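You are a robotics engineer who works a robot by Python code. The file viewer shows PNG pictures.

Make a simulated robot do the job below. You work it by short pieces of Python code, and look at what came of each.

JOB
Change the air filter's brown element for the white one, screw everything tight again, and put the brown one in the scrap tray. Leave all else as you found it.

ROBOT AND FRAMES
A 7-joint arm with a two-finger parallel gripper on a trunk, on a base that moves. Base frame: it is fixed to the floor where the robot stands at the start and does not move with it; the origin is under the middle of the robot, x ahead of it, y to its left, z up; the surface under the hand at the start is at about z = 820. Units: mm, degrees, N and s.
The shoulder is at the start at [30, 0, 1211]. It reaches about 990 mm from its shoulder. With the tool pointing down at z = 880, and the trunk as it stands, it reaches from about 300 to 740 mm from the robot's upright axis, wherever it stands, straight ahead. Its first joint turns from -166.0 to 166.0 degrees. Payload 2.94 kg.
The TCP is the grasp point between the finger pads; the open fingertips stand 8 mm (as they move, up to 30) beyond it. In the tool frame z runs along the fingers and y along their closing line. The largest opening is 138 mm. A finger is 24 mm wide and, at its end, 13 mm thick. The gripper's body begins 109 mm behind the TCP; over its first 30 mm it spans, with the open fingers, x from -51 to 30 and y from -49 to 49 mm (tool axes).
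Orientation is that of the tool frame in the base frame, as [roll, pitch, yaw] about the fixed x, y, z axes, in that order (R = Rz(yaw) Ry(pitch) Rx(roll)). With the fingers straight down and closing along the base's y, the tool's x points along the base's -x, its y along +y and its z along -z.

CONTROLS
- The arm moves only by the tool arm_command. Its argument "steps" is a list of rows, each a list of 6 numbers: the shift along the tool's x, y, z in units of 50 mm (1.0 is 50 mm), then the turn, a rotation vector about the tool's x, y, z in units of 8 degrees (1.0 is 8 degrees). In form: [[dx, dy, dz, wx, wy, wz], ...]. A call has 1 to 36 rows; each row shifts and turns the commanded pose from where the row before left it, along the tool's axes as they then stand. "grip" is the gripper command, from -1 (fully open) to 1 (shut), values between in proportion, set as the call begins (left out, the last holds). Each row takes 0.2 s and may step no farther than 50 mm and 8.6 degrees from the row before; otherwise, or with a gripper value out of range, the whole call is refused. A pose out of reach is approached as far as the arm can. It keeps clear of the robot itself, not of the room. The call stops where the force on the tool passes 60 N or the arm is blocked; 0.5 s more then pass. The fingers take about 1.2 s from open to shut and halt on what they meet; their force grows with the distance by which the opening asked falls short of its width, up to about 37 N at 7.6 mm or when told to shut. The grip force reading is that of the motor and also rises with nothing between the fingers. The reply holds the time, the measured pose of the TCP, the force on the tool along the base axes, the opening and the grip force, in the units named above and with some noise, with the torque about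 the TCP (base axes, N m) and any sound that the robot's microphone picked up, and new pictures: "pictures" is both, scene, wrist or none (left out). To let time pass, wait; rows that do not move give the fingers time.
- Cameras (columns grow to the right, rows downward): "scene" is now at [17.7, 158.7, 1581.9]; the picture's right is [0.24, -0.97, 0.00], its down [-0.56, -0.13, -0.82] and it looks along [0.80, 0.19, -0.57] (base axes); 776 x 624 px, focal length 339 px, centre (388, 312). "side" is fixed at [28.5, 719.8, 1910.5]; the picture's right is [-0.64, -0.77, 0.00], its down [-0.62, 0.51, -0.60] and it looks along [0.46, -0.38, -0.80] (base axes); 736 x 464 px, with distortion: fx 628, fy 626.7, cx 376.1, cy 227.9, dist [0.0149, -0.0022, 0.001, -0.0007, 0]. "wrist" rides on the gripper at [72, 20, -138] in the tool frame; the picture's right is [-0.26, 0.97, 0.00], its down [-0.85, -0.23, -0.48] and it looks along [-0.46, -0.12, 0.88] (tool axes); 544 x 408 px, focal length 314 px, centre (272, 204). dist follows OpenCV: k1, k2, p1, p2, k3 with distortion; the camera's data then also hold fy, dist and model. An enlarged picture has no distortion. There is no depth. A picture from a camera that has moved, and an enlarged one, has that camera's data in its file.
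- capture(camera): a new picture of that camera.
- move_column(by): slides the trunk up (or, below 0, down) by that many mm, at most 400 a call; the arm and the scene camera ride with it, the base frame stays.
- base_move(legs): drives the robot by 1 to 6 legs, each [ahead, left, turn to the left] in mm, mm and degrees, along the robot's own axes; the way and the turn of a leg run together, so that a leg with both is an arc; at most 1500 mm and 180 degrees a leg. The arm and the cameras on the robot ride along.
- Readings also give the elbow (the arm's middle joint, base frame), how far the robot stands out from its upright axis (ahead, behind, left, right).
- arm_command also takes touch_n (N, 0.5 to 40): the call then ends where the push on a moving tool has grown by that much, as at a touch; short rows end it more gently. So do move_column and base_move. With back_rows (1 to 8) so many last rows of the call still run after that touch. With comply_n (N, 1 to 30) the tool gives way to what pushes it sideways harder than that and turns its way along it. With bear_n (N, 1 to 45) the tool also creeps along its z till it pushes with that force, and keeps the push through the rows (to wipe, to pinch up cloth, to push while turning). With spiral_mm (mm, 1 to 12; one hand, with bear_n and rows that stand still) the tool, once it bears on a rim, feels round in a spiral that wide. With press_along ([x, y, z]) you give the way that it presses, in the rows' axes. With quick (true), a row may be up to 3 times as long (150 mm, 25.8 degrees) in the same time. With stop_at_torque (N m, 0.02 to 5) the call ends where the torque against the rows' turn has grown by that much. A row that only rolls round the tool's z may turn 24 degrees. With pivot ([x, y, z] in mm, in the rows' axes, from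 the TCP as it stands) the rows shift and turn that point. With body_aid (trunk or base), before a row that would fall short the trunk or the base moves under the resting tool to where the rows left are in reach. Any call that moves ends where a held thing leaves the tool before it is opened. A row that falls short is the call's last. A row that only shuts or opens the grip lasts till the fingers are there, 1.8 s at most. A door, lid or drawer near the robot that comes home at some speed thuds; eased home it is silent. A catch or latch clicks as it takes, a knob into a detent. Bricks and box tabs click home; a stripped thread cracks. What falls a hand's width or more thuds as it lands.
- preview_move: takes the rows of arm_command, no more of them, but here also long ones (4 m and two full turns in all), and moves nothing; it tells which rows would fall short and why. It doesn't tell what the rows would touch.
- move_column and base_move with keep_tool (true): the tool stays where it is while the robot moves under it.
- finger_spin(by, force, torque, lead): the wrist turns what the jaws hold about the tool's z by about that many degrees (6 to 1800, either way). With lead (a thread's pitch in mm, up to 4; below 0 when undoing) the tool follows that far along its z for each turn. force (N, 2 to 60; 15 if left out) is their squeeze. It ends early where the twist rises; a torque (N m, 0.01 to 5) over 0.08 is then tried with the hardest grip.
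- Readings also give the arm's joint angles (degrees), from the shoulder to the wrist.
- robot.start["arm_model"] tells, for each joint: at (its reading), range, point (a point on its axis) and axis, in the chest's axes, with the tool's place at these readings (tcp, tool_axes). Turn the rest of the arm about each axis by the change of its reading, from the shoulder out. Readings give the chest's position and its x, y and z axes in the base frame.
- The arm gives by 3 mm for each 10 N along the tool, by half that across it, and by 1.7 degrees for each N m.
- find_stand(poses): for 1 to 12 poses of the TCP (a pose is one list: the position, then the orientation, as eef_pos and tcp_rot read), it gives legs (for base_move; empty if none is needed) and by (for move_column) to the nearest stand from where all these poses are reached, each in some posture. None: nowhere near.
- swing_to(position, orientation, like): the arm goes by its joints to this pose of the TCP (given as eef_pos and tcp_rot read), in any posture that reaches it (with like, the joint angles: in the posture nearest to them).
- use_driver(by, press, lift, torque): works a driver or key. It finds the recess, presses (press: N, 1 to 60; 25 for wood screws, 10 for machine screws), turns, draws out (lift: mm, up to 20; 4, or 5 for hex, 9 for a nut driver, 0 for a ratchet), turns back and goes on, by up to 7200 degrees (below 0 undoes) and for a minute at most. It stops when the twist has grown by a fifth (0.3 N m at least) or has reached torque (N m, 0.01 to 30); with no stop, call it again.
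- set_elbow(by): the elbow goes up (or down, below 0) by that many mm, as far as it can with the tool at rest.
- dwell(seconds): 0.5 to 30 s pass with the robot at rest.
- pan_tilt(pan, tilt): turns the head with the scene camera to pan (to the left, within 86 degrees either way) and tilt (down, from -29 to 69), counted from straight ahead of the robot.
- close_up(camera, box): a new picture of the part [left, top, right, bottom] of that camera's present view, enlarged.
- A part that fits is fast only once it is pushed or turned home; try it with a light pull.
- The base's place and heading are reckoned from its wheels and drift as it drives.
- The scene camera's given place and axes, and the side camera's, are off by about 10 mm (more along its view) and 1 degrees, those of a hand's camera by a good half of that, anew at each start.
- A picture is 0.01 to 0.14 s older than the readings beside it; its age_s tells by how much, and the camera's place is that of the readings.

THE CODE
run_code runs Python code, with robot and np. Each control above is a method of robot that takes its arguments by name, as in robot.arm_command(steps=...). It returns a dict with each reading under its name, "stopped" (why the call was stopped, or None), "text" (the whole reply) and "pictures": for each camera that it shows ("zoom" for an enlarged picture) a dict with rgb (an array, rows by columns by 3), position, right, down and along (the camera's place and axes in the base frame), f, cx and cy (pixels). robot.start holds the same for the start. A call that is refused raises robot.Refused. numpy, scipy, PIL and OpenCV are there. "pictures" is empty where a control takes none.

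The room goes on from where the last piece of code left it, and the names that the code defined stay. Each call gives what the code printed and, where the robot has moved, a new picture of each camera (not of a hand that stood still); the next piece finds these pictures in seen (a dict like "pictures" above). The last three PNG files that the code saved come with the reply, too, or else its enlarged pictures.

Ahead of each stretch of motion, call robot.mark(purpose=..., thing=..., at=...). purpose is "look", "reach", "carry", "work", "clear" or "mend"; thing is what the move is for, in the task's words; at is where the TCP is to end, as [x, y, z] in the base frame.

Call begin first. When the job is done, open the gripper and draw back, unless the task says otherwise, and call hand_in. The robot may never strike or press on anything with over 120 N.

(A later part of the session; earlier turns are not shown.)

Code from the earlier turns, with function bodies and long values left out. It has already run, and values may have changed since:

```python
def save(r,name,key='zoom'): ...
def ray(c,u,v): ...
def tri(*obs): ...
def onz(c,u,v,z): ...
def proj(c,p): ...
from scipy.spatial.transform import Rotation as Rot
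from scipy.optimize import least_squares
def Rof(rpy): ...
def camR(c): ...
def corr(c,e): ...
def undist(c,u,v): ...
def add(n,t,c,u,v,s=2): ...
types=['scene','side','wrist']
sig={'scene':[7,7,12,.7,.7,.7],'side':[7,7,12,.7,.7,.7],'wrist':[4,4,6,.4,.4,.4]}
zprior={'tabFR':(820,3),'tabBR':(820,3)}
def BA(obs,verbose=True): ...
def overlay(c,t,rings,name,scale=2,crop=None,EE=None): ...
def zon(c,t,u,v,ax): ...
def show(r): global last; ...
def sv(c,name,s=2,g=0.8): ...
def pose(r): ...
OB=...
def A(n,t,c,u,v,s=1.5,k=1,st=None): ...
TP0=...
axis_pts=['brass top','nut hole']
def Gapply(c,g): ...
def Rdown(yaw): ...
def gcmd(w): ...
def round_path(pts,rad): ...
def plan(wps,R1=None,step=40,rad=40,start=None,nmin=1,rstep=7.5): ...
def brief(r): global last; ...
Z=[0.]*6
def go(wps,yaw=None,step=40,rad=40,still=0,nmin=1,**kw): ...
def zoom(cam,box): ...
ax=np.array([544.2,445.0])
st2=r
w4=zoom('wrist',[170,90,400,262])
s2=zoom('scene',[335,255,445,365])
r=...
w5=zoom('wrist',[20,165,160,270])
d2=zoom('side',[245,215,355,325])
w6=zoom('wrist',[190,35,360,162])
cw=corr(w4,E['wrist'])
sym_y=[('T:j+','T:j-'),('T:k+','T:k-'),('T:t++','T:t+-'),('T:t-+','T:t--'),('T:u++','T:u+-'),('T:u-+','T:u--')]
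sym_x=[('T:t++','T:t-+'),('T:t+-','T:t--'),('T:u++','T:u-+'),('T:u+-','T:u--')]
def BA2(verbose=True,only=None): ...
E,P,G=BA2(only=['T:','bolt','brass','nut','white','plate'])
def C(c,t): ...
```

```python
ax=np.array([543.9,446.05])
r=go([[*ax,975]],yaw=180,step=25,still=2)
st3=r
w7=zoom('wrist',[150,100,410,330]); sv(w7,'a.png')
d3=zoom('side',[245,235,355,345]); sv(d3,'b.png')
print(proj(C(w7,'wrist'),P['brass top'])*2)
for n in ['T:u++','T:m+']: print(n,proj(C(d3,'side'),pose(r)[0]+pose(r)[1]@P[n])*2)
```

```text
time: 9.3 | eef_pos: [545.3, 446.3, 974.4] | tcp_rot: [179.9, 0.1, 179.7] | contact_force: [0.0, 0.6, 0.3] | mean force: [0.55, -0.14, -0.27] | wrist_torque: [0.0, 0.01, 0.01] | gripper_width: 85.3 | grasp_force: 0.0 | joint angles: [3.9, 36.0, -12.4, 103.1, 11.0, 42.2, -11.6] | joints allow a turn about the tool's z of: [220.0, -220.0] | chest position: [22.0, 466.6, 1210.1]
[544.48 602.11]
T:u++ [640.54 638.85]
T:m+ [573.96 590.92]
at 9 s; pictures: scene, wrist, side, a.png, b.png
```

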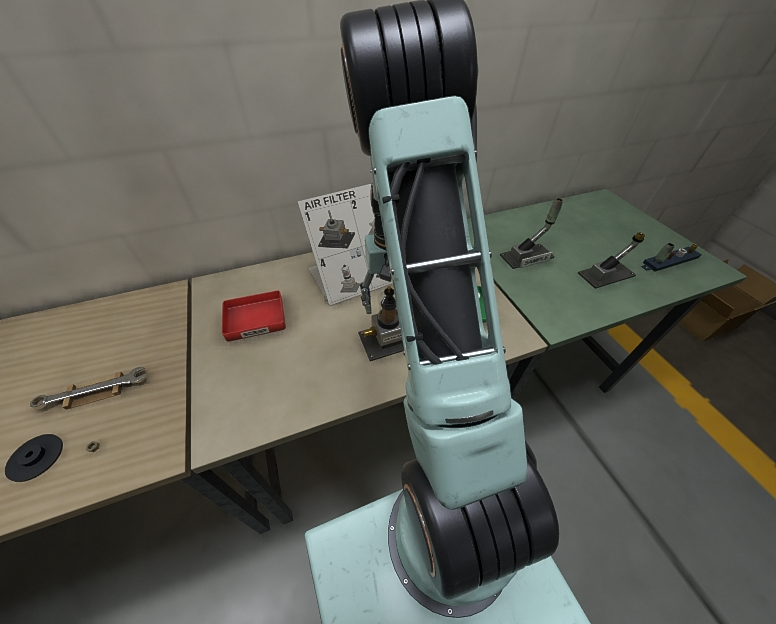

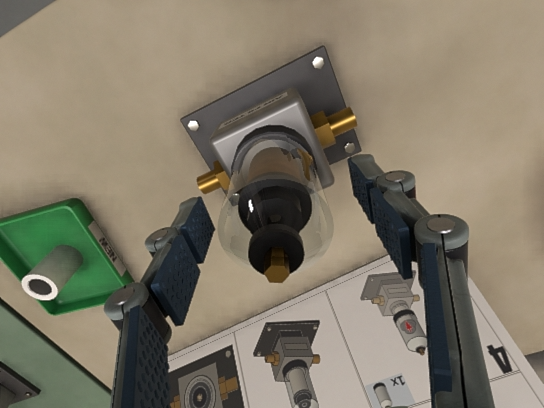

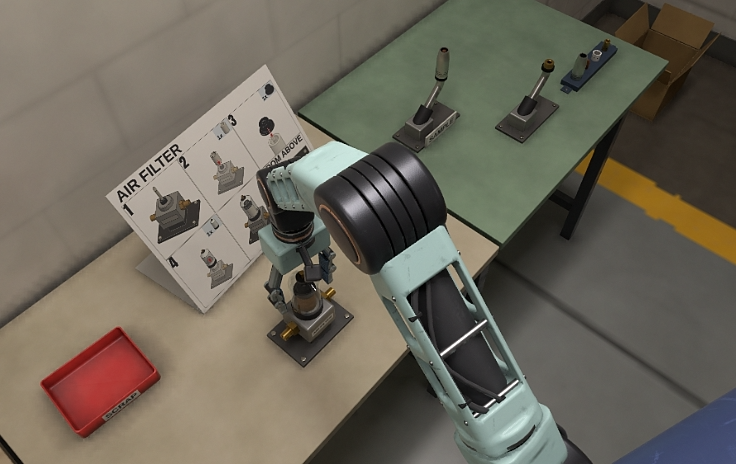

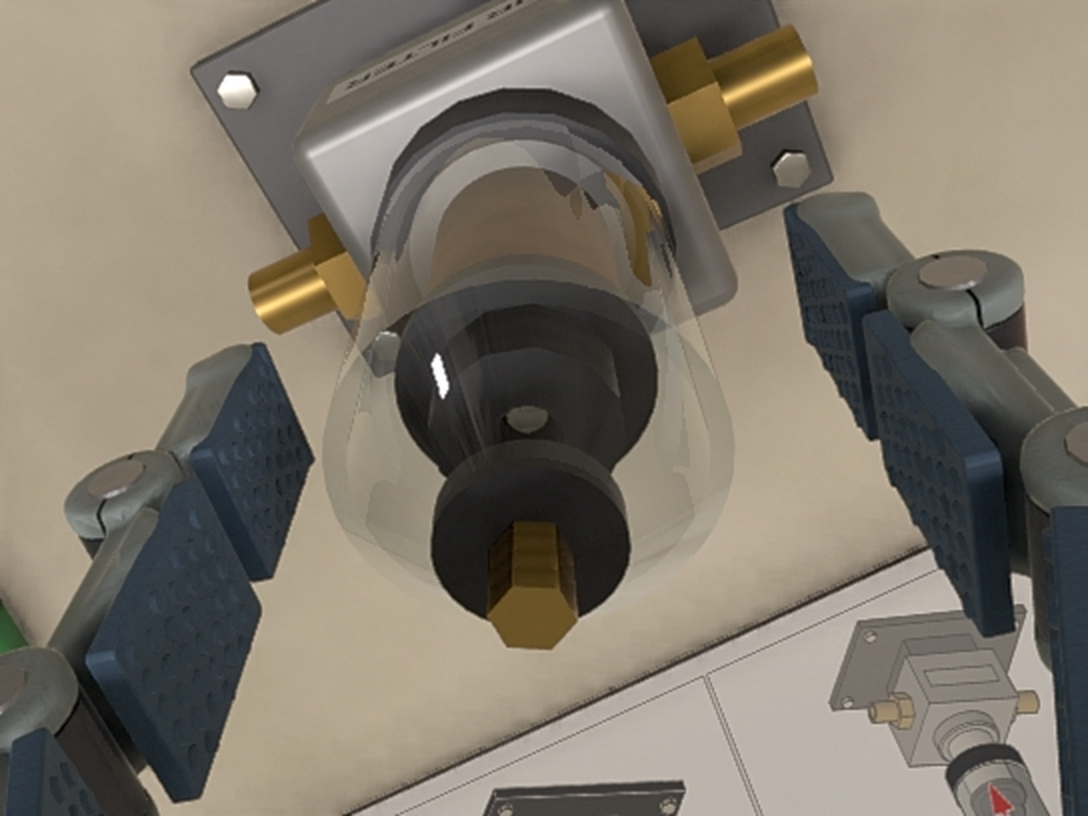

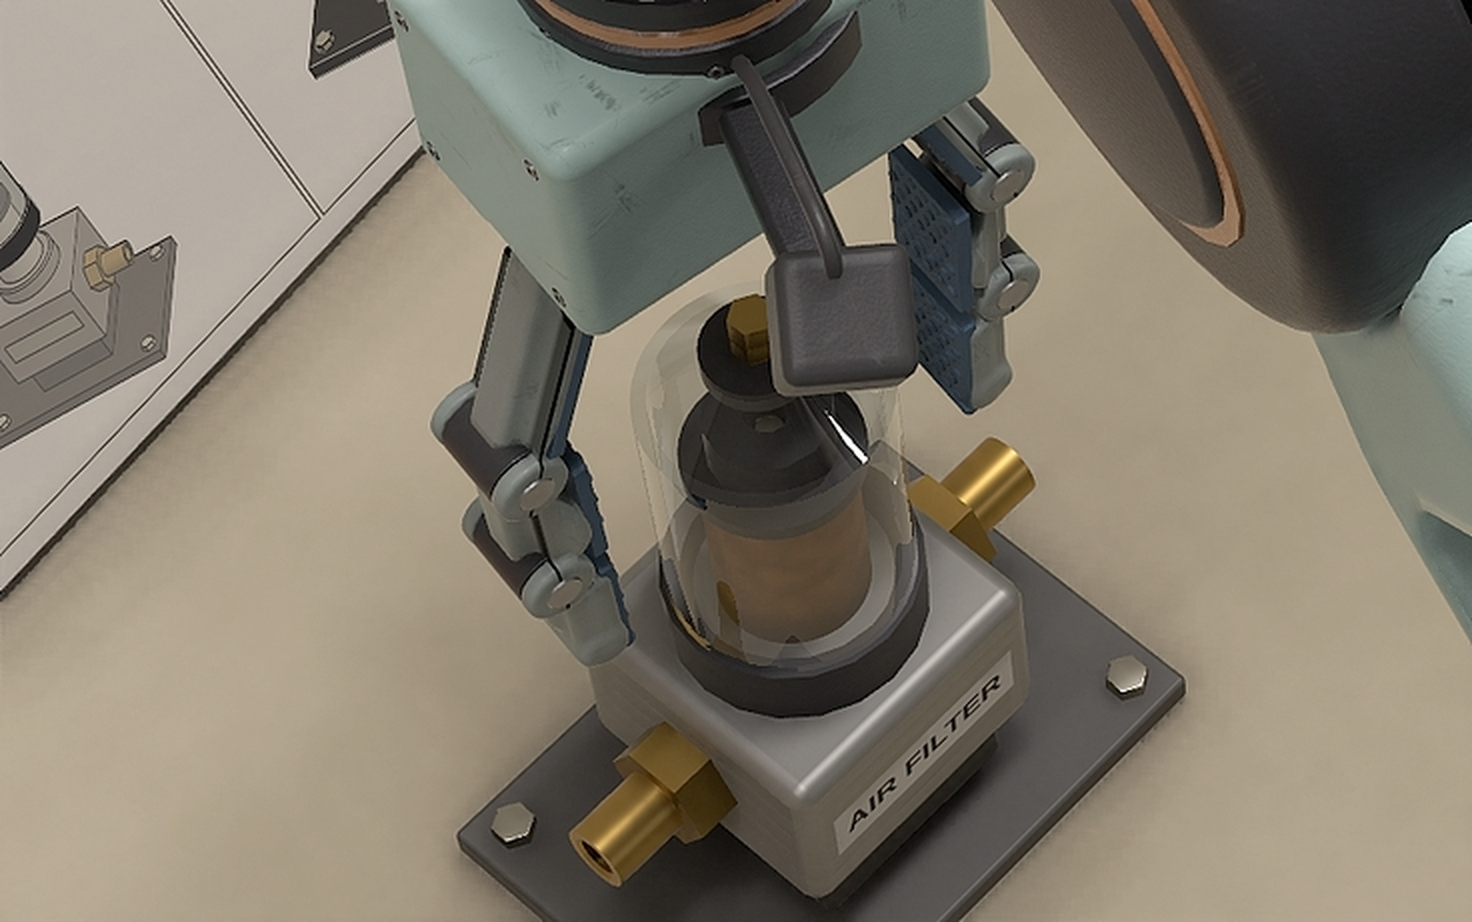

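```python
for n,u,v in [('bolt FR',237,91),('bolt BL',791,170),('brass top',533,611),('plate FR top',191,71),('plate BL top',833,178),('T:m+',952,272),('T:m-',116,479)]: A(n,'wrist',w7,u,v,1.0 if 'bolt' in n or 'brass' in n else 1.5,2)
for n,u,v in [('T:u+-',966,413),('T:u++',635,639),('T:m+',566,594),('T:m-',1012,294)]: A(n,'side',d3,u,v,1.5,2)
A('T:m-','side',d2,1000,235,1.5,2,st=st2)
TP0['T:m-']=(14,-56,-8); sym_y.append(('T:m+','T:m-'))
def key(o): return tuple(np.round(o['tp'][0],1))
def BA3(verbose=True,only=None):
    names=sorted({o['n'] for o in OB}); idx={n:i for i,n in enumerate(names)}
    keys=sorted({key(o) for o in OB}); kid={k:i for i,k in enumerate(keys)}; nk=len(keys); o0=24+6*nk
    P0=[]
    for n in names:
        if n in P: P0.append(P[n])
        elif n in TP0: P0.append(TP0[n])
        else: P0.append(tri(*[(corr(o['c'],E[o['t']]),o['u'],o['v']) for o in OB if o['n']==n])[0])
    ii=np.array([idx[o['n']] for o in OB]);kk=np.array([kid[key(o)] for o in OB]);tt=np.array([types.index(o['t']) for o in OB])
    isT=np.array([o['n'].startswith('T:') for o in OB]);tep=np.array([o['tep'] for o in OB]);ep=np.array([o['ep'] for o in OB])
    Tp=np.array([o['tp'][0] for o in OB]);TR=np.array([o['tp'][1] for o in OB])
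    Cp=np.array([o['c']['position'] for o in OB]);CR=np.array([camR(o['c']) for o in OB])
    F=np.array([[o['c']['f'],o['c'].get('fy',o['c']['f'])] for o in OB]);UV=np.array([[o['u']-o['c']['cx'],o['v']-o['c']['cy']] for o in OB]);SS=np.array([o['s'] for o in OB])
    def res(x):
        EE=x[:18].reshape(3,6);g=x[18:24];D=x[24:o0].reshape(-1,6);Q=x[o0:].reshape(-1,3)
        Rg=Rot.from_rotvec(np.radians(g[3:6]));Rd=Rot.from_rotvec(np.radians(D[kk,3:]))
        p=Q[ii].copy()
        pt=Tp+D[kk,:3]+Rd.apply(np.einsum('nij,nj->ni',TR,p)); pt=np.where((tep==0)[:,None],Rg.apply(pt)+g[:3],pt)
        p=np.where(isT[:,None],pt,p)
        p=np.where((ep==0)[:,None],Rg.inv().apply(p-g[:3]),p)
        p=np.where((tt==2)[:,None],Tp+Rd.inv().apply(p-Tp-D[kk,:3]),p)
        q=np.einsum('nji,nj->ni',CR,p-Cp)-EE[tt,:3]; q=Rot.from_rotvec(np.radians(EE[tt,3:])).inv().apply(q)
        r=list(((F*q[:,:2]/q[:,2:]-UV)/SS[:,None]).ravel())
        for i,t in enumerate(types): r+=list(EE[i]/sig[t])
        r+=list(g/[15,15,1,.05,.05,1.5]); r+=list((D/[.8,.8,.8,.15,.15,.15]).ravel())
        for n,p in TP0.items():
            if n[2]=='t': r+=list((Q[idx[n]]-p)/1.0)
        r.append((Q[idx['T:u++']][1]-42.65)/0.5); r.append((Q[idx['T:u++']][2]-28)/1.5)
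        r+=list(((Q[idx['T:m+']]-Q[idx['T:u++']])-(Q[idx['T:j+']]-Q[idx['T:t++']]))/0.5)
        for a,b in sym_y: r+=list((Q[idx[a]]-Q[idx[b]]*[1,-1,1])/0.2)
        for a,b in sym_x: r+=list((Q[idx[a]]-Q[idx[b]]*[-1,1,1])/0.2)
        for n,(z,s) in zprior.items(): r.append((Q[idx[n]][2]-z)/5)
        for a,b in (['tabFR','tabBR'],['bolt FL','bolt FR'],['bolt FL','bolt BL'],['cardBL','cardBR'],['cardTL','cardTR'],['plate FL top','plate FR top'],['plate FL top','plate BL top']):
            r.append((Q[idx[a]][2]-Q[idx[b]][2])/0.3)
        for n in axis_pts[1:]: r+=list((Q[idx[n]][:2]-Q[idx[axis_pts[0]]][:2])/0.3)
        r+=list(((Q[idx['bolt FR']]+Q[idx['bolt BL']])[:2]/2-Q[idx['nut hole']][:2])/0.3)
        return np.array(r)
    s=least_squares(res,np.r_[np.concatenate([E[t] for t in types]),G,np.zeros(6*nk),np.ravel(P0)],loss='soft_l1',max_nfev=40)
    EE={t:s.x[6*i:6*i+6] for i,t in enumerate(types)};Q=dict(zip(names,s.x[o0:].reshape(-1,3)))
    sd_=np.sqrt(np.diag(np.linalg.pinv(s.jac.T@s.jac)))
    if verbose:
        print(EE,s.x[18:24])
        for k in keys: print(np.array(k),s.x[24+6*kid[k]:30+6*kid[k]])
        for n in names:
            if only is None or any(k in n for k in only): print(n,Q[n],sd_[o0+3*idx[n]:o0+3+3*idx[n]],[np.round(s.fun[2*i:2*i+2],1).tolist() for i,o in enumerate(OB) if o['n']==n])
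    return EE,Q,s.x[18:24]
E,P,G=BA3(only=['T:','bolt','brass','nut','white','plate'])
def toolcam(c,st=None):
    p,R=pose(st or last); cc=corr(c,E['wrist']); d=dict(cc); d['position']=R.T@(cc['position']-p)
    for k in('right','down','along'): d[k]=R.T@cc[k]
    return d
tc=toolcam(w7); print(tc['position'])
for z in (-40,-41,-42): print(onz(tc,533/2,611/2,z))
```

```text
{'scene': array([ 5.37,  8.67, -3.1 , -0.19,  0.25, -0.64]), 'side': array([-4.23, -8.49, -4.09, -0.45,  0.33, -0.18]), 'wrist': array([-2.59, -8.47, -2.73,  0.08, -0.18,  0.55])} [-5.85 -2.49  0.24  0.   -0.   -0.13]
[ 414.2   14.7 1103.2] [ 0.24  0.34  0.26 -0.    0.07  0.  ]
[ 427.9  554.3 1102.5] [-0.52  0.23  0.17 -0.03 -0.03 -0.  ]
[ 545.2  446.2 1055.8] [ 0.01 -1.01  0.05  0.04 -0.05 -0.  ]
[545.3 446.3 974.4] [ 0.06  0.32 -0.49  0.    0.03 -0.  ]
T:j+ [ 12.47  82.22 -28.56] [0.67 0.39 0.95] [[0.4, -0.1], [0.5, 0.3], [0.6, 0.1]]
T:j- [ 12.46 -82.24 -28.57] [0.69 0.42 0.96] [[-1.1, 0.5], [0.6, -0.0]]
T:k+ [ 12.92  83.35 -68.85] [1.51 0.46 1.59] [[-0.1, -0.1], [-0.0, 0.3]]
T:k- [ 12.93 -83.36 -68.84] [1.5  0.49 1.58] [[0.1, -0.2], [-0.2, 0.1]]
T:m+ [12.97 56.93 -7.64] [0.64 0.3  1.06] [[0.3, 2.6], [-0.5, -0.3], [-0.6, 0.1], [-1.3, -3.0], [-0.2, 0.4]]
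T:m- [ 12.93 -57.    -7.71] [0.65 0.34 1.07] [[1.2, -2.8], [0.7, 0.1], [-0.3, -0.4]]
T:t++ [11.39 68.87  7.88] [0.28 0.29 0.5 ] [[-1.0, -1.2], [-0.3, 0.1], [1.0, -0.4]]
T:t+- [ 11.42 -68.84   7.87] [0.27 0.3  0.5 ] [[-0.5, -0.3], [-0.4, -0.4], [-0.7, -0.6], [0.1, 0.0]]
T:t-+ [-11.45  68.82   7.86] [0.29 0.3  0.5 ] [[0.7, -1.7]]
T:t-- [-11.46 -68.82   7.85] [0.27 0.3  0.5 ] [[-0.4, -0.6], [-0.3, 0.1], [0.1, 0.4], [0.4, 0.2]]
T:u++ [11.83 43.39 29.26] [0.27 0.24 0.78] [[-0.5, 2.3], [-0.4, 0.1], [-0.2, -0.1], [0.5, 1.1]]
T:u+- [ 11.82 -43.37  29.29] [0.27 0.26 0.79] [[0.2, 0.9], [0.1, -0.5], [0.8, 1.3]]
T:u-+ [-11.78  43.4   29.29] [0.28 0.26 0.79] [[-0.2, 1.1]]
T:u-- [-11.79 -43.38  29.3 ] [0.27 0.26 0.79] [[0.1, 0.2], [0.2, -0.4]]
bolt BL [574.42 511.13 827.99] [1.04 0.76 1.58] [[-0.3, 0.9], [0.5, -0.1], [0.3, 0.1], [0.6, -0.1], [-0.1, -0.7]]
bolt FL [495.18 498.02 828.02] [0.9  0.73 1.57] [[0.0, -0.5], [0.0, -0.5], [-0.1, -0.1], [0.1, 0.4], [0.1, 0.3], [0.4, 0.0]]
bolt FR [514.72 379.16 828.06] [0.89 0.8  1.58] [[0.4, -0.2], [0.0, -0.3], [0.5, -0.6], [-0.3, 0.2], [0.1, -0.3]]
boltS [ 625.69 -243.67  830.36] [3.56 3.5  4.55] [[0.1, -0.2], [0.0, 0.3]]
brass top [ 544.51  445.23 1014.93] [0.9  0.65 1.21] [[-0.8, 0.6], [-0.1, 0.0], [-0.8, 0.1], [0.2, 0.9], [-0.0, 0.2], [-0.2, -0.7], [-0.1, -0.7]]
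nut hole [544.51 445.15 976.37] [0.91 0.68 1.28] [[0.2, 0.1], [-0.7, -0.2], [0.3, 0.2], [-0.1, 0.0]]
plate BL top [582.53 522.12 822.36] [1.23 0.88 1.67] [[0.6, -0.8], [0.0, 0.2], [0.1, 0.4], [-0.5, 0.3]]
plate FL top [484.54 505.84 822.32] [0.96 0.81 1.65] [[-0.6, 0.0], [-0.6, 0.1], [-1.0, 0.3], [-0.3, -0.0], [-0.4, -0.0]]
plate FR top [507.67 368.03 822.31] [0.98 0.9  1.66] [[-0.2, 0.3], [-0.5, -1.6], [0.2, 0.1], [-0.4, -0.2], [0.1, -0.2]]
white top [615.45 179.94 870.69] [1.22 1.25 1.51] [[0.4, -0.3], [-0.1, 0.2], [0.1, -0.4], [0.1, 0.1], [-0.1, -0.0]]
[  80.78   18.96 -137.66]
[ -0.25  -1.58 -40.  ]
[  0.58  -1.37 -41.  ]
[  1.41  -1.16 -42.  ]
at 9 s; pictures: none, as the robot has not moved
```

```python
ax=np.array([544.5,445.0])
r=go([[*ax,974.5]],yaw=180,grip=gcmd(48),still=5)
st4=r
```

```text
time: 10.6 | eef_pos: [544.6, 445.1, 973.8] | tcp_rot: [179.8, 0.0, -179.9] | contact_force: [-0.6, 1.2, -0.2] | mean force: [0.19, 0.08, 0.2] | wrist_torque: [0.04, 0.02, 0.02] | gripper_width: 53.8 | grasp_force: 21.7 | joint angles: [4.2, 35.8, -12.2, 103.4, 10.9, 42.0, -12.2] | joints allow a turn about the tool's z of: [220.0, -220.0] | chest position: [22.1, 466.6, 1210.1]
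at 11 s; pictures: scene, wrist, side
```

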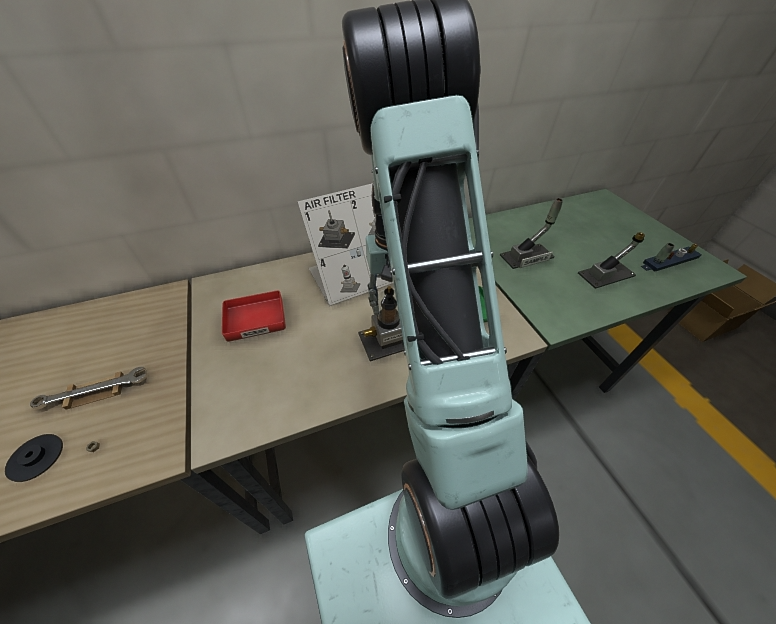

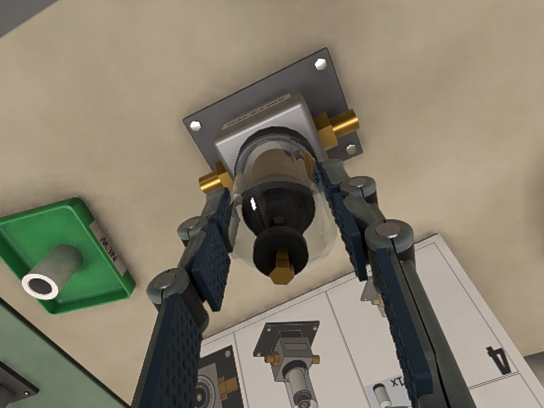

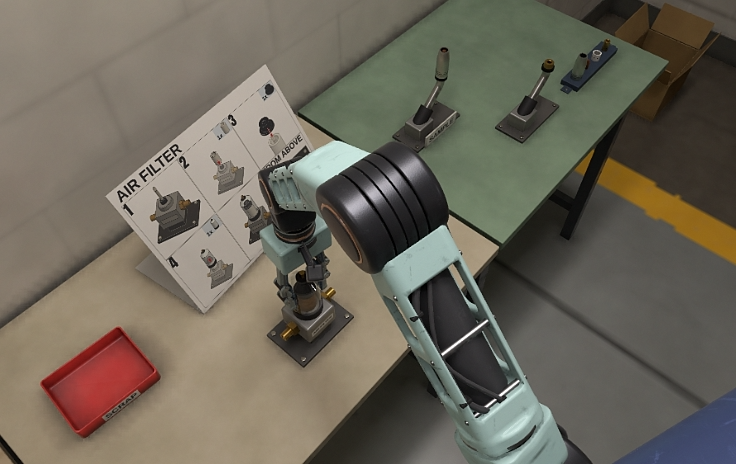

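```python
ref_side=zoom('side',[250,260,370,335]); ref_scene=zoom('scene',[335,270,445,360]); ref_w=zoom('wrist',[150,100,410,330])
robot.mark(purpose='work',thing='air filter bowl',at=[*ax,982])
r=brief(robot.arm_command(steps=[Z,[0,0,0,0,0,-2/8],[0,0,0,0,0,-3/8]],grip=1))
r=brief(robot.arm_command(steps=[[0,0,0,0,0,-6/8],[0,0,-0.1/50,0,0,-9/8]]))
```

```text
time: 11.6 | eef_pos: [544.6, 445.1, 973.8] | tcp_rot: [179.9, 0.1, -175.6] | contact_force: [1.2, 2.1, -0.5] | wrist_torque: [0.02, -0.01, -0.35] | gripper_width: 53.8 | grasp_force: 35.8 | joint angles: [5.0, 35.7, -11.1, 103.4, 10.0, 41.9, -15.8] | joints allow a turn about the tool's z of: [230.0, -210.0] | chest position: [22.1, 466.8, 1210.1]
time: 12.3 | eef_pos: [544.6, 445.0, 973.9] | tcp_rot: [179.8, 0.0, -160.2] | contact_force: [2.1, 0.5, 0.2] | wrist_torque: [-0.01, -0.02, -0.16] | gripper_width: 53.8 | grasp_force: 35.5 | joint angles: [8.0, 35.3, -7.3, 103.4, 6.6, 41.7, -28.5] | joints allow a turn about the tool's z of: [240.0, -200.0] | chest position: [23.3, 467.7, 1212.0]
at 12 s; pictures: scene, wrist, side, 040_zoom.png, 041_zoom.png, 042_zoom.png
```

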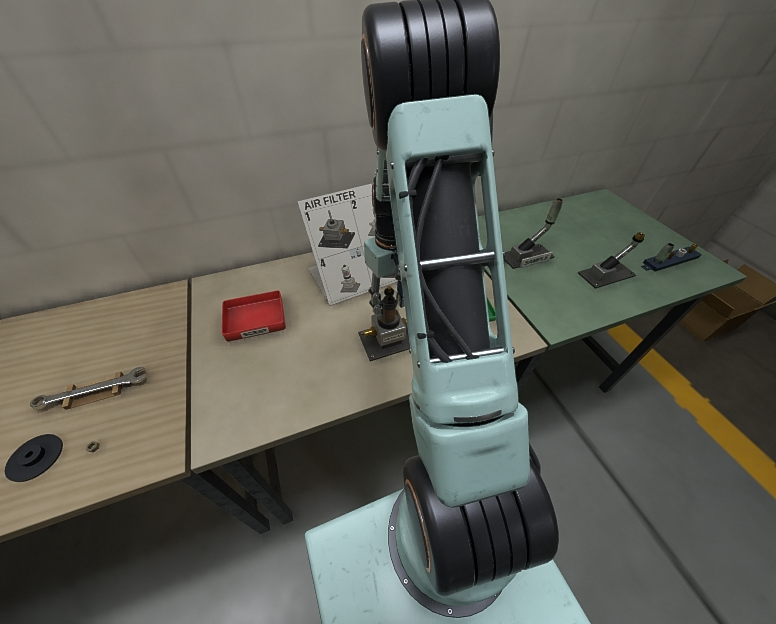

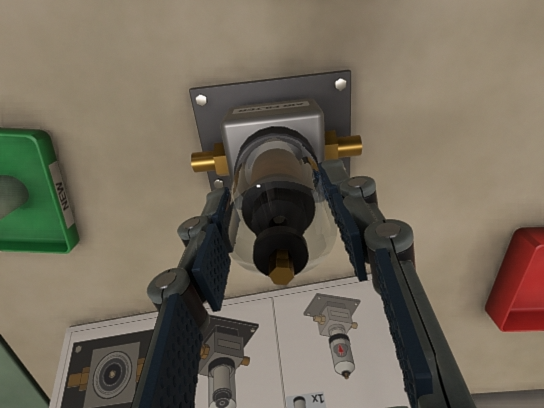

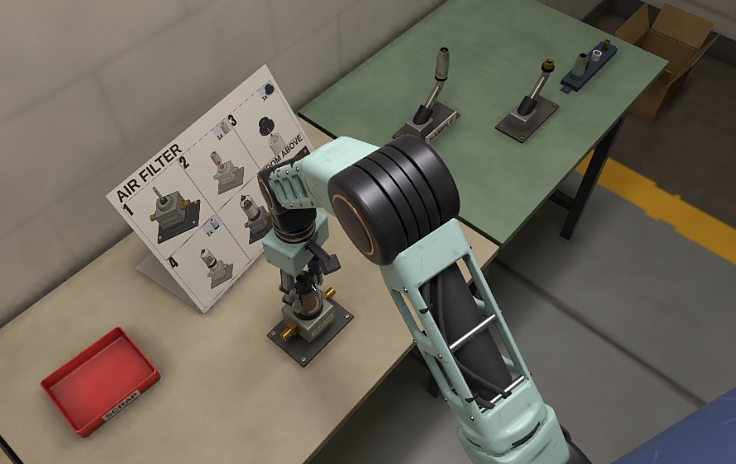

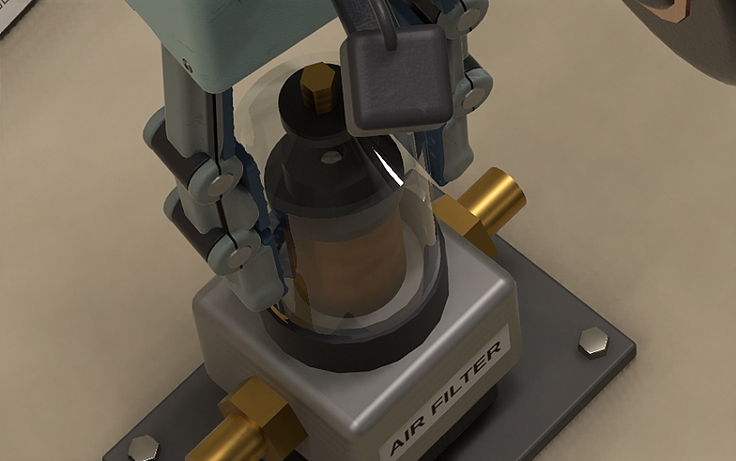

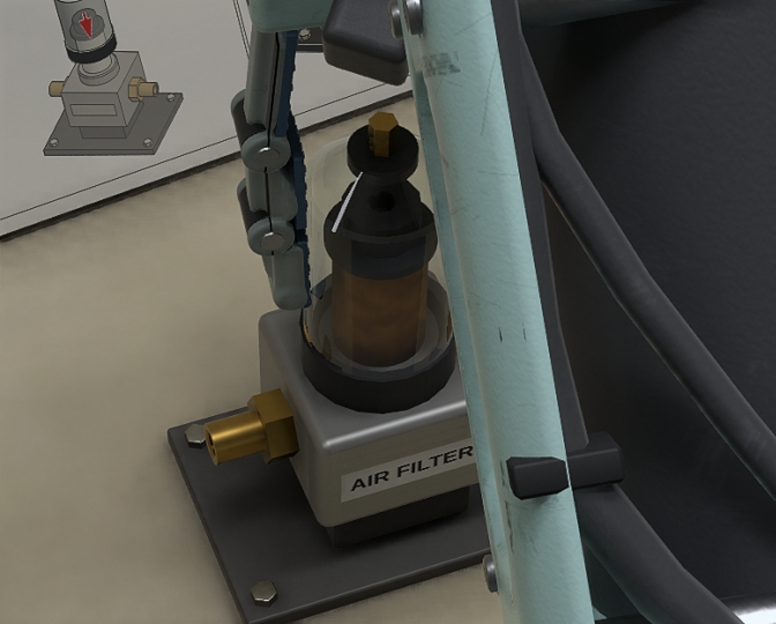

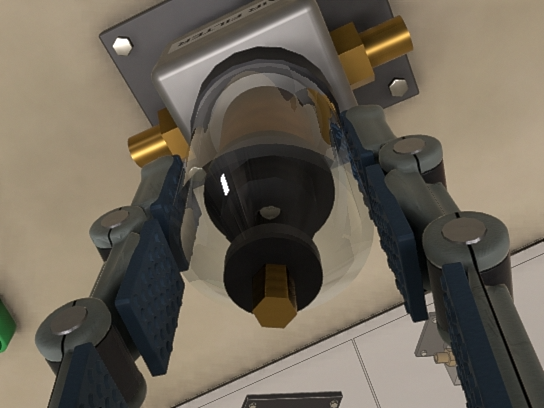

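```python
r=brief(robot.finger_spin(by=-1440,force=20,torque=0.5,lead=-2.5)); st5=r
w8=zoom('wrist',[150,100,410,330]); d4=zoom('side',[250,260,370,335]); s3=zoom('scene',[335,270,445,360])
```

```text
time: 57.6 | eef_pos: [544.0, 444.6, 988.1] | tcp_rot: [-179.9, -0.6, 20.5] | contact_force: [0.8, 0.1, -1.9] | wrist_torque: [0.0, 0.0, -0.02] | gripper_width: 53.9 | grasp_force: 36.0 | joint angles: [53.1, 46.9, 54.4, 103.7, -46.5, 54.3, -168.6] | chest position: [22.9, 466.8, 1210.7] | fingers rolled: -1260.0 | strokes: 8 | stopped: it has come off its thread and is still held
at 58 s; pictures: scene, wrist, side, 047_zoom.png, 048_zoom.png, 049_zoom.png
```

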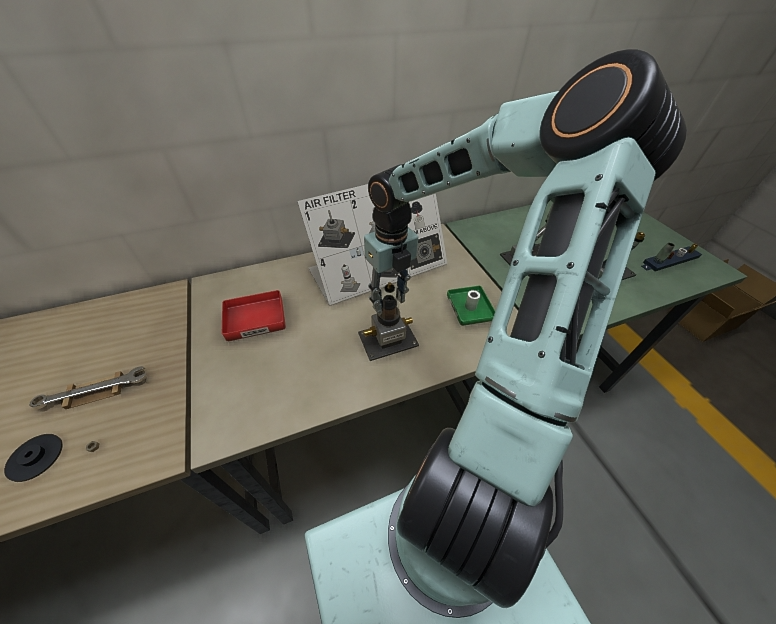

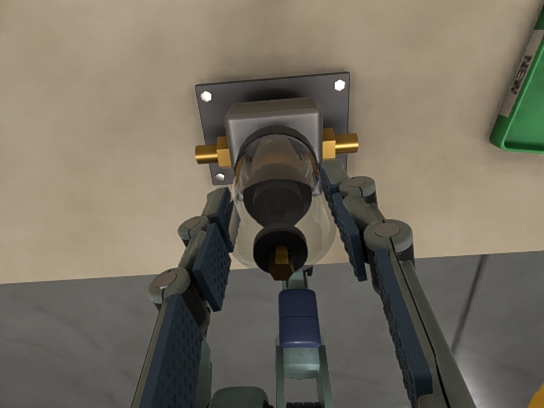

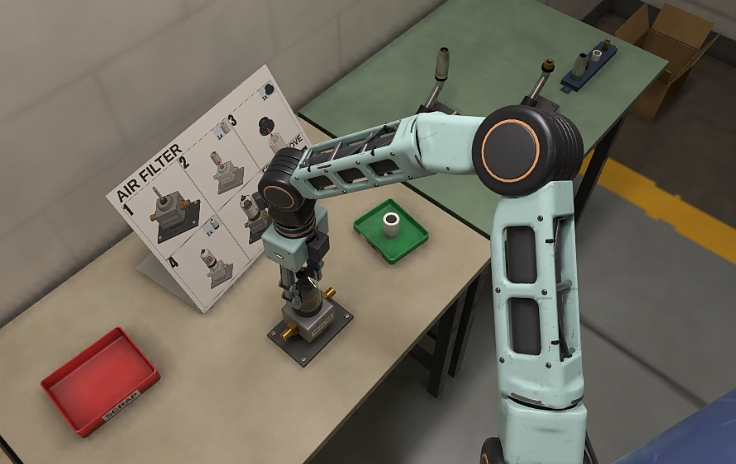

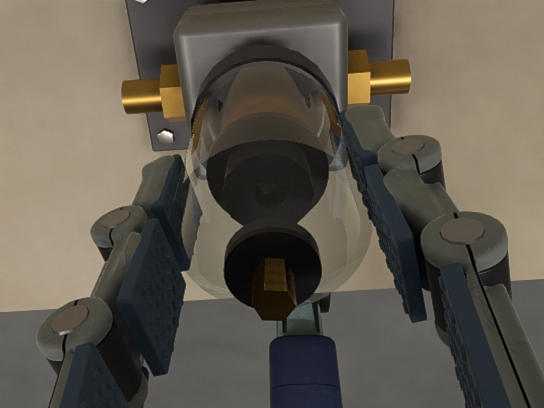

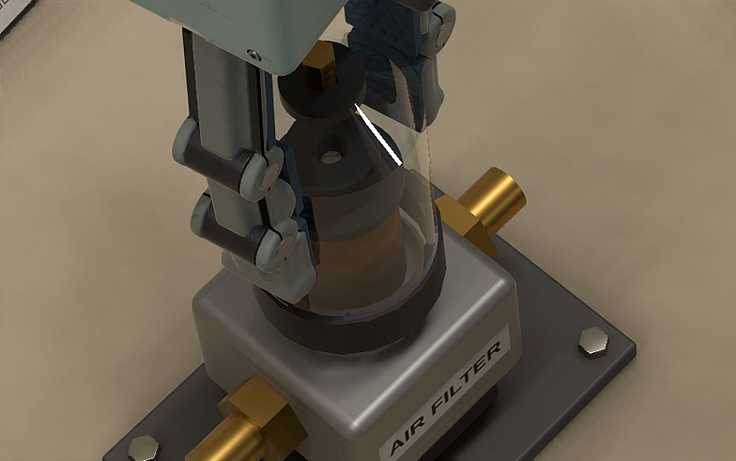

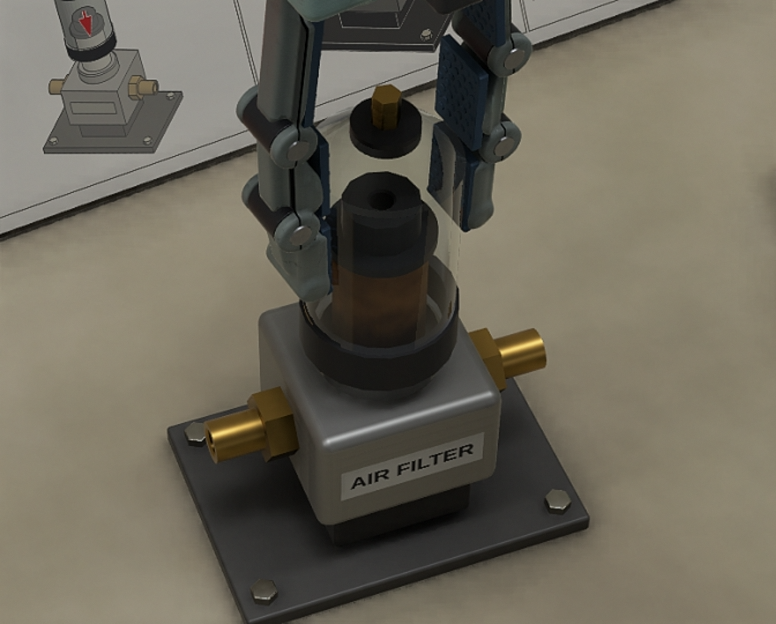

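```python
def plan2(wps,rad=35,acc=12,rstep=8.0,start=None,v0=0,vend=0):
    # wps: (x,y,z,yaw(unwrapped relative to the present one),max step on the way to it)
    p0,Ra=start or pose(last); y0=Rot.from_matrix(Ra).as_euler('xyz',degrees=True)[2]
    yaws=[y0]
    for w in wps: yaws.append(yaws[-1] if w[3] is None else yaws[-1]+(w[3]-yaws[-1]+180)%360-180)
    k=45/rstep
    pts=[np.r_[p0,y0*k,wps[0][4]]]+[np.r_[w[:3],y*k,w[4]] for w,y in zip(wps,yaws[1:])]
    out=[]
    n=len(pts)
    prev=pts[0]
    for i in range(1,n):
        a,b=pts[i-1],pts[i]; la=np.linalg.norm((b-a)[:3])
        if i<n-1:
            c=pts[i+1]; lc=np.linalg.norm((c-b)[:3]); rr=rad[i-1] if isinstance(rad,(list,tuple)) else rad
            q0=b+(a-b)*min(rr/la,.5); q2=b+(c-b)*min(rr/lc,.5)
        else: q0=b
        for t in np.linspace(0,1,120): q=prev+(q0-prev)*t; q[4]=b[4]; out.append(q)
        if i<n-1:
            for t in np.linspace(0,1,60): q=(1-t)**2*q0+2*t*(1-t)*b+t*t*q2; q[4]=min(30,max(b[4],c[4])); out.append(q)
            prev=q2
    out=np.array(out); ds=np.maximum(np.linalg.norm(np.diff(out[:,:3],axis=0),axis=1),np.abs(np.diff(out[:,3])))+1e-9
    v=out[:,4].copy(); v[0]=min(v[0],max(v0,2)); v[-1]=min(v[-1],max(vend,1))
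    for i in range(1,len(v)): v[i]=min(v[i],np.sqrt(v[i-1]**2+2*acc*ds[i-1]))
    for i in range(len(v)-2,-1,-1): v[i]=min(v[i],np.sqrt(v[i+1]**2+2*acc*ds[i]))
    t=np.r_[0,np.cumsum(ds/((v[1:]+v[:-1])/2))]; N=int(np.ceil(t[-1]))
    tilt=Rot.from_matrix(Ra@Rdown(y0).T).as_rotvec()
    rows=[];pp,Rp=p0,Ra
    for j,tt in enumerate(np.linspace(0,t[-1],N+1)[1:]):
        q=np.array([np.interp(tt,t,out[:,m]) for m in range(4)]); p=q[:3]
        R=Rot.from_rotvec(tilt*max(0,1-(j+1)/min(3,N))).as_matrix()@Rdown(q[3]/k)
        rows.append([float(x) for x in np.r_[Rp.T@(p-pp)/50,np.degrees(Rot.from_matrix(Rp.T@R).as_rotvec())/8]]); pp,Rp=p,R
    return rows
def mv(wps,rad=35,still=0,acc=12,**kw):
    rows=plan2(wps,rad,acc)+[Z]*still; print(len(rows),'rows')
    return brief(robot.arm_command(steps=rows,**kw))
def down(mm,step=2,**kw):
    n=int(np.ceil(abs(mm)/step)); return brief(robot.arm_command(steps=[[0,0,mm/n/50,0,0,0]]*n,**kw))
bowl_xy=np.array([480.,620.])
wps=[(544.3,444.8,1105,None,22),(*bowl_xy,1050,-40,45),(*bowl_xy,904,-70,45)]
rows=plan2(wps,rad=[25,40]); print(len(rows),robot.preview_move(steps=rows)['text'])
robot.mark(purpose='carry',thing='air filter bowl',at=[*bowl_xy,896])
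r=mv(wps,rad=[25,40])
if not r['stopped']:
    r=down(16,2,touch_n=2.5)
st6=r
d5=zoom('side',[170,300,330,440]); w9=zoom('wrist',[150,100,410,330]); s4=zoom('scene',[270,320,380,410])
```

```text
21 every row is in reach
21 rows
time: 62.2 | eef_pos: [479.8, 619.0, 900.7] | tcp_rot: [-179.9, 0.1, -69.6] | contact_force: [0.0, -0.9, -0.3] | wrist_torque: [-0.03, 0.04, 0.04] | gripper_width: 53.9 | grasp_force: 35.8 | joint angles: [16.9, 44.6, 31.7, 112.1, -40.2, 34.7, -58.4] | joints allow a turn about the tool's z of: [320.0, -130.0] | chest position: [23.1, 466.8, 1210.7]
time: 63.8 | eef_pos: [479.8, 619.2, 896.6] | tcp_rot: [-179.8, 0.1, -69.6] | contact_force: [-0.4, 0.3, -0.8] | wrist_torque: [-0.01, 0.02, -0.03] | gripper_width: 53.9 | grasp_force: 36.5 | joint angles: [16.5, 45.1, 31.1, 112.1, -40.8, 33.9, -58.1] | joints allow a turn about the tool's z of: [320.0, -130.0] | chest position: [22.9, 466.9, 1210.7] | stopped in row 6: the force on the tool changed by as much as was asked; the commanded pose now lies on the row's line, as far along as the tool got
at 64 s; pictures: scene, wrist, side, 054_zoom.png, 055_zoom.png, 056_zoom.png
```

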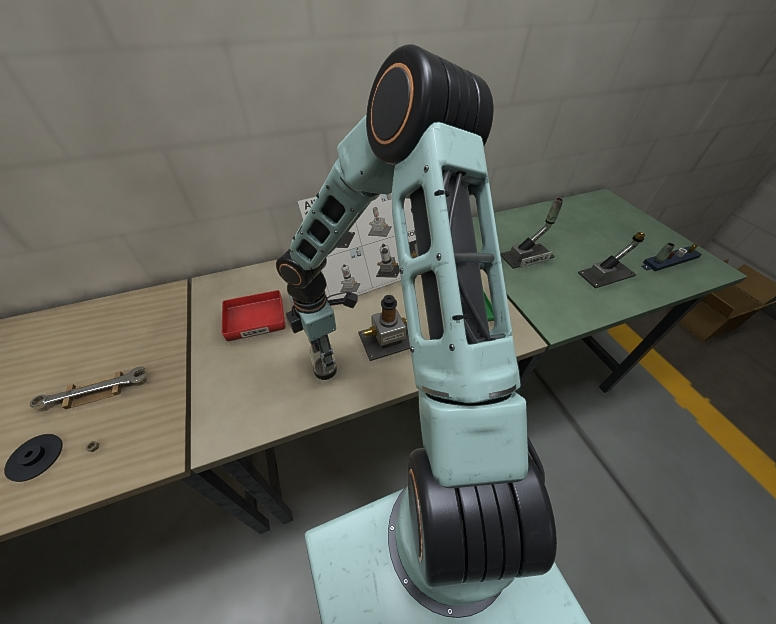

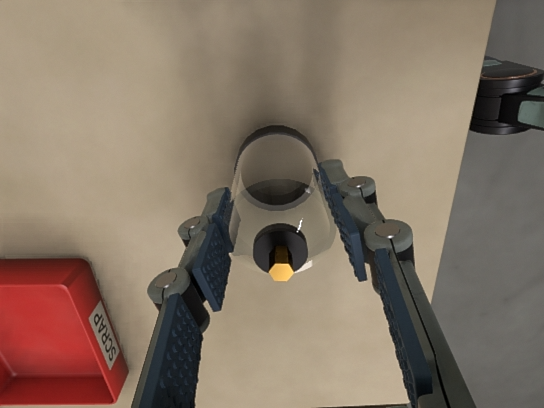

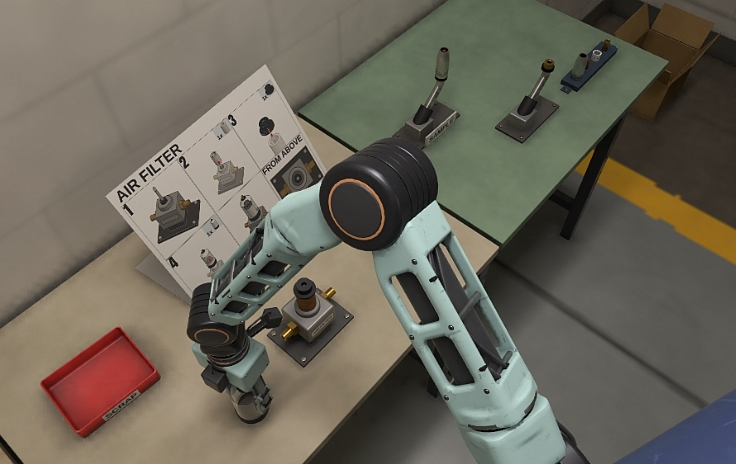

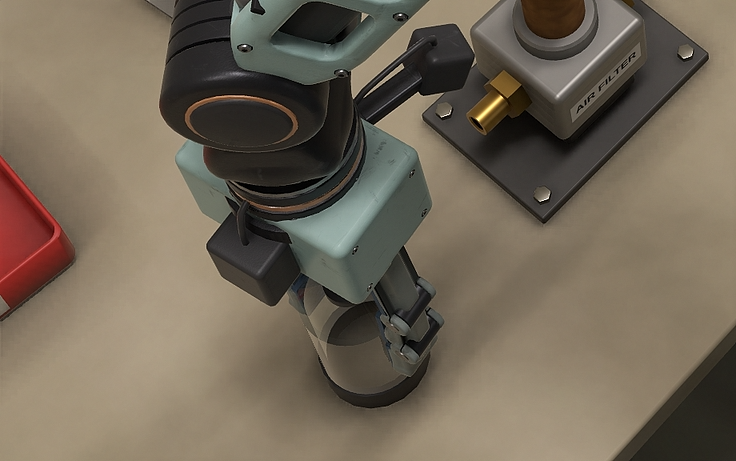

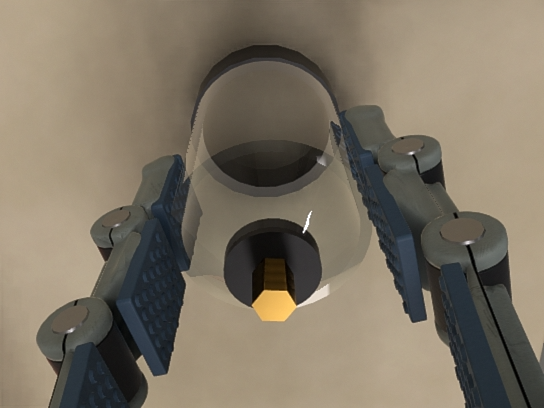

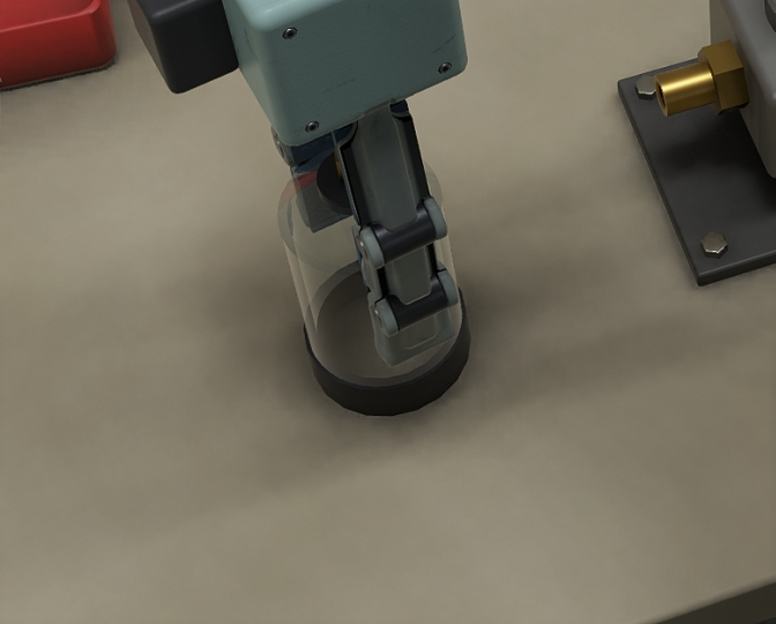

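```python
def onx(c,u,v,x):
    o,d=ray(c,u,v); return o+d*(x-o[0])/d[0]
tc=toolcam(w9)
print('54:',onx(tc,182,156,11.6),onx(tc,341,110,11.6),onx(tc,408,146,13),onx(tc,117,217,13))
tc=toolcam(w7,st3); print('85:',onx(tc,265/2,344/2,11.6),onx(tc,784/2,206/2,11.6),onx(tc,476,136,13),onx(tc,58,239.5,13))
bowl_set=pose(last)[0].copy()
robot.mark(purpose='clear',thing='air filter bowl',at=[*bowl_set[:2],1000])
r=brief(robot.arm_command(steps=[[0,0,0.4/50,0,0,0],Z],grip=gcmd(70)))
robot.mark(purpose='reach',thing='element nut',at=[*ax,992])
r=mv([(*bowl_set[:2],1030,None,35),(*ax,1065,-160,45),(*ax,1025,-165,30)],rad=[45,25],still=1)
st7=r
w10=zoom('wrist',[170,40,390,240]); sv(w10,'a.png'); d6=zoom('side',[250,260,370,335]); sv(d6,'b.png'); s5=zoom('scene',[335,270,445,360]); sv(s5,'c.png')
```

```text
54: [ 11.6  -27.85  32.07] [11.6  27.07 35.57] [13.   39.89 -3.75] [ 13.   -42.62  -2.47]
85: [ 11.6  -42.92  26.01] [11.6  43.35 27.04] [ 13.    56.51 -10.25] [ 13.   -56.74  -9.99]
time: 64.8 | eef_pos: [479.9, 619.6, 896.5] | tcp_rot: [-179.8, 0.1, -69.6] | contact_force: [0.4, -0.1, 0.1] | wrist_torque: [-0.02, 0.02, 0.01] | gripper_width: 69.9 | grasp_force: 0.0 | joint angles: [16.5, 45.2, 31.1, 112.0, -40.7, 34.0, -58.0] | joints allow a turn about the tool's z of: [320.0, -130.0] | chest position: [22.9, 466.8, 1210.7]
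22 rows
time: 69.7 | eef_pos: [543.5, 441.9, 1024.8] | tcp_rot: [179.8, -0.1, -165.4] | contact_force: [-0.4, 0.1, -0.1] | wrist_torque: [0.03, 0.03, 0.02] | gripper_width: 69.9 | grasp_force: 0.1 | joint angles: [28.6, 31.4, 19.2, 101.9, -12.8, 49.0, -7.9] | joints allow a turn about the tool's z of: [240.0, -200.0] | chest position: [22.8, 466.8, 1211.0]
at 70 s; pictures: scene, wrist, side, a.png, b.png, c.png
```

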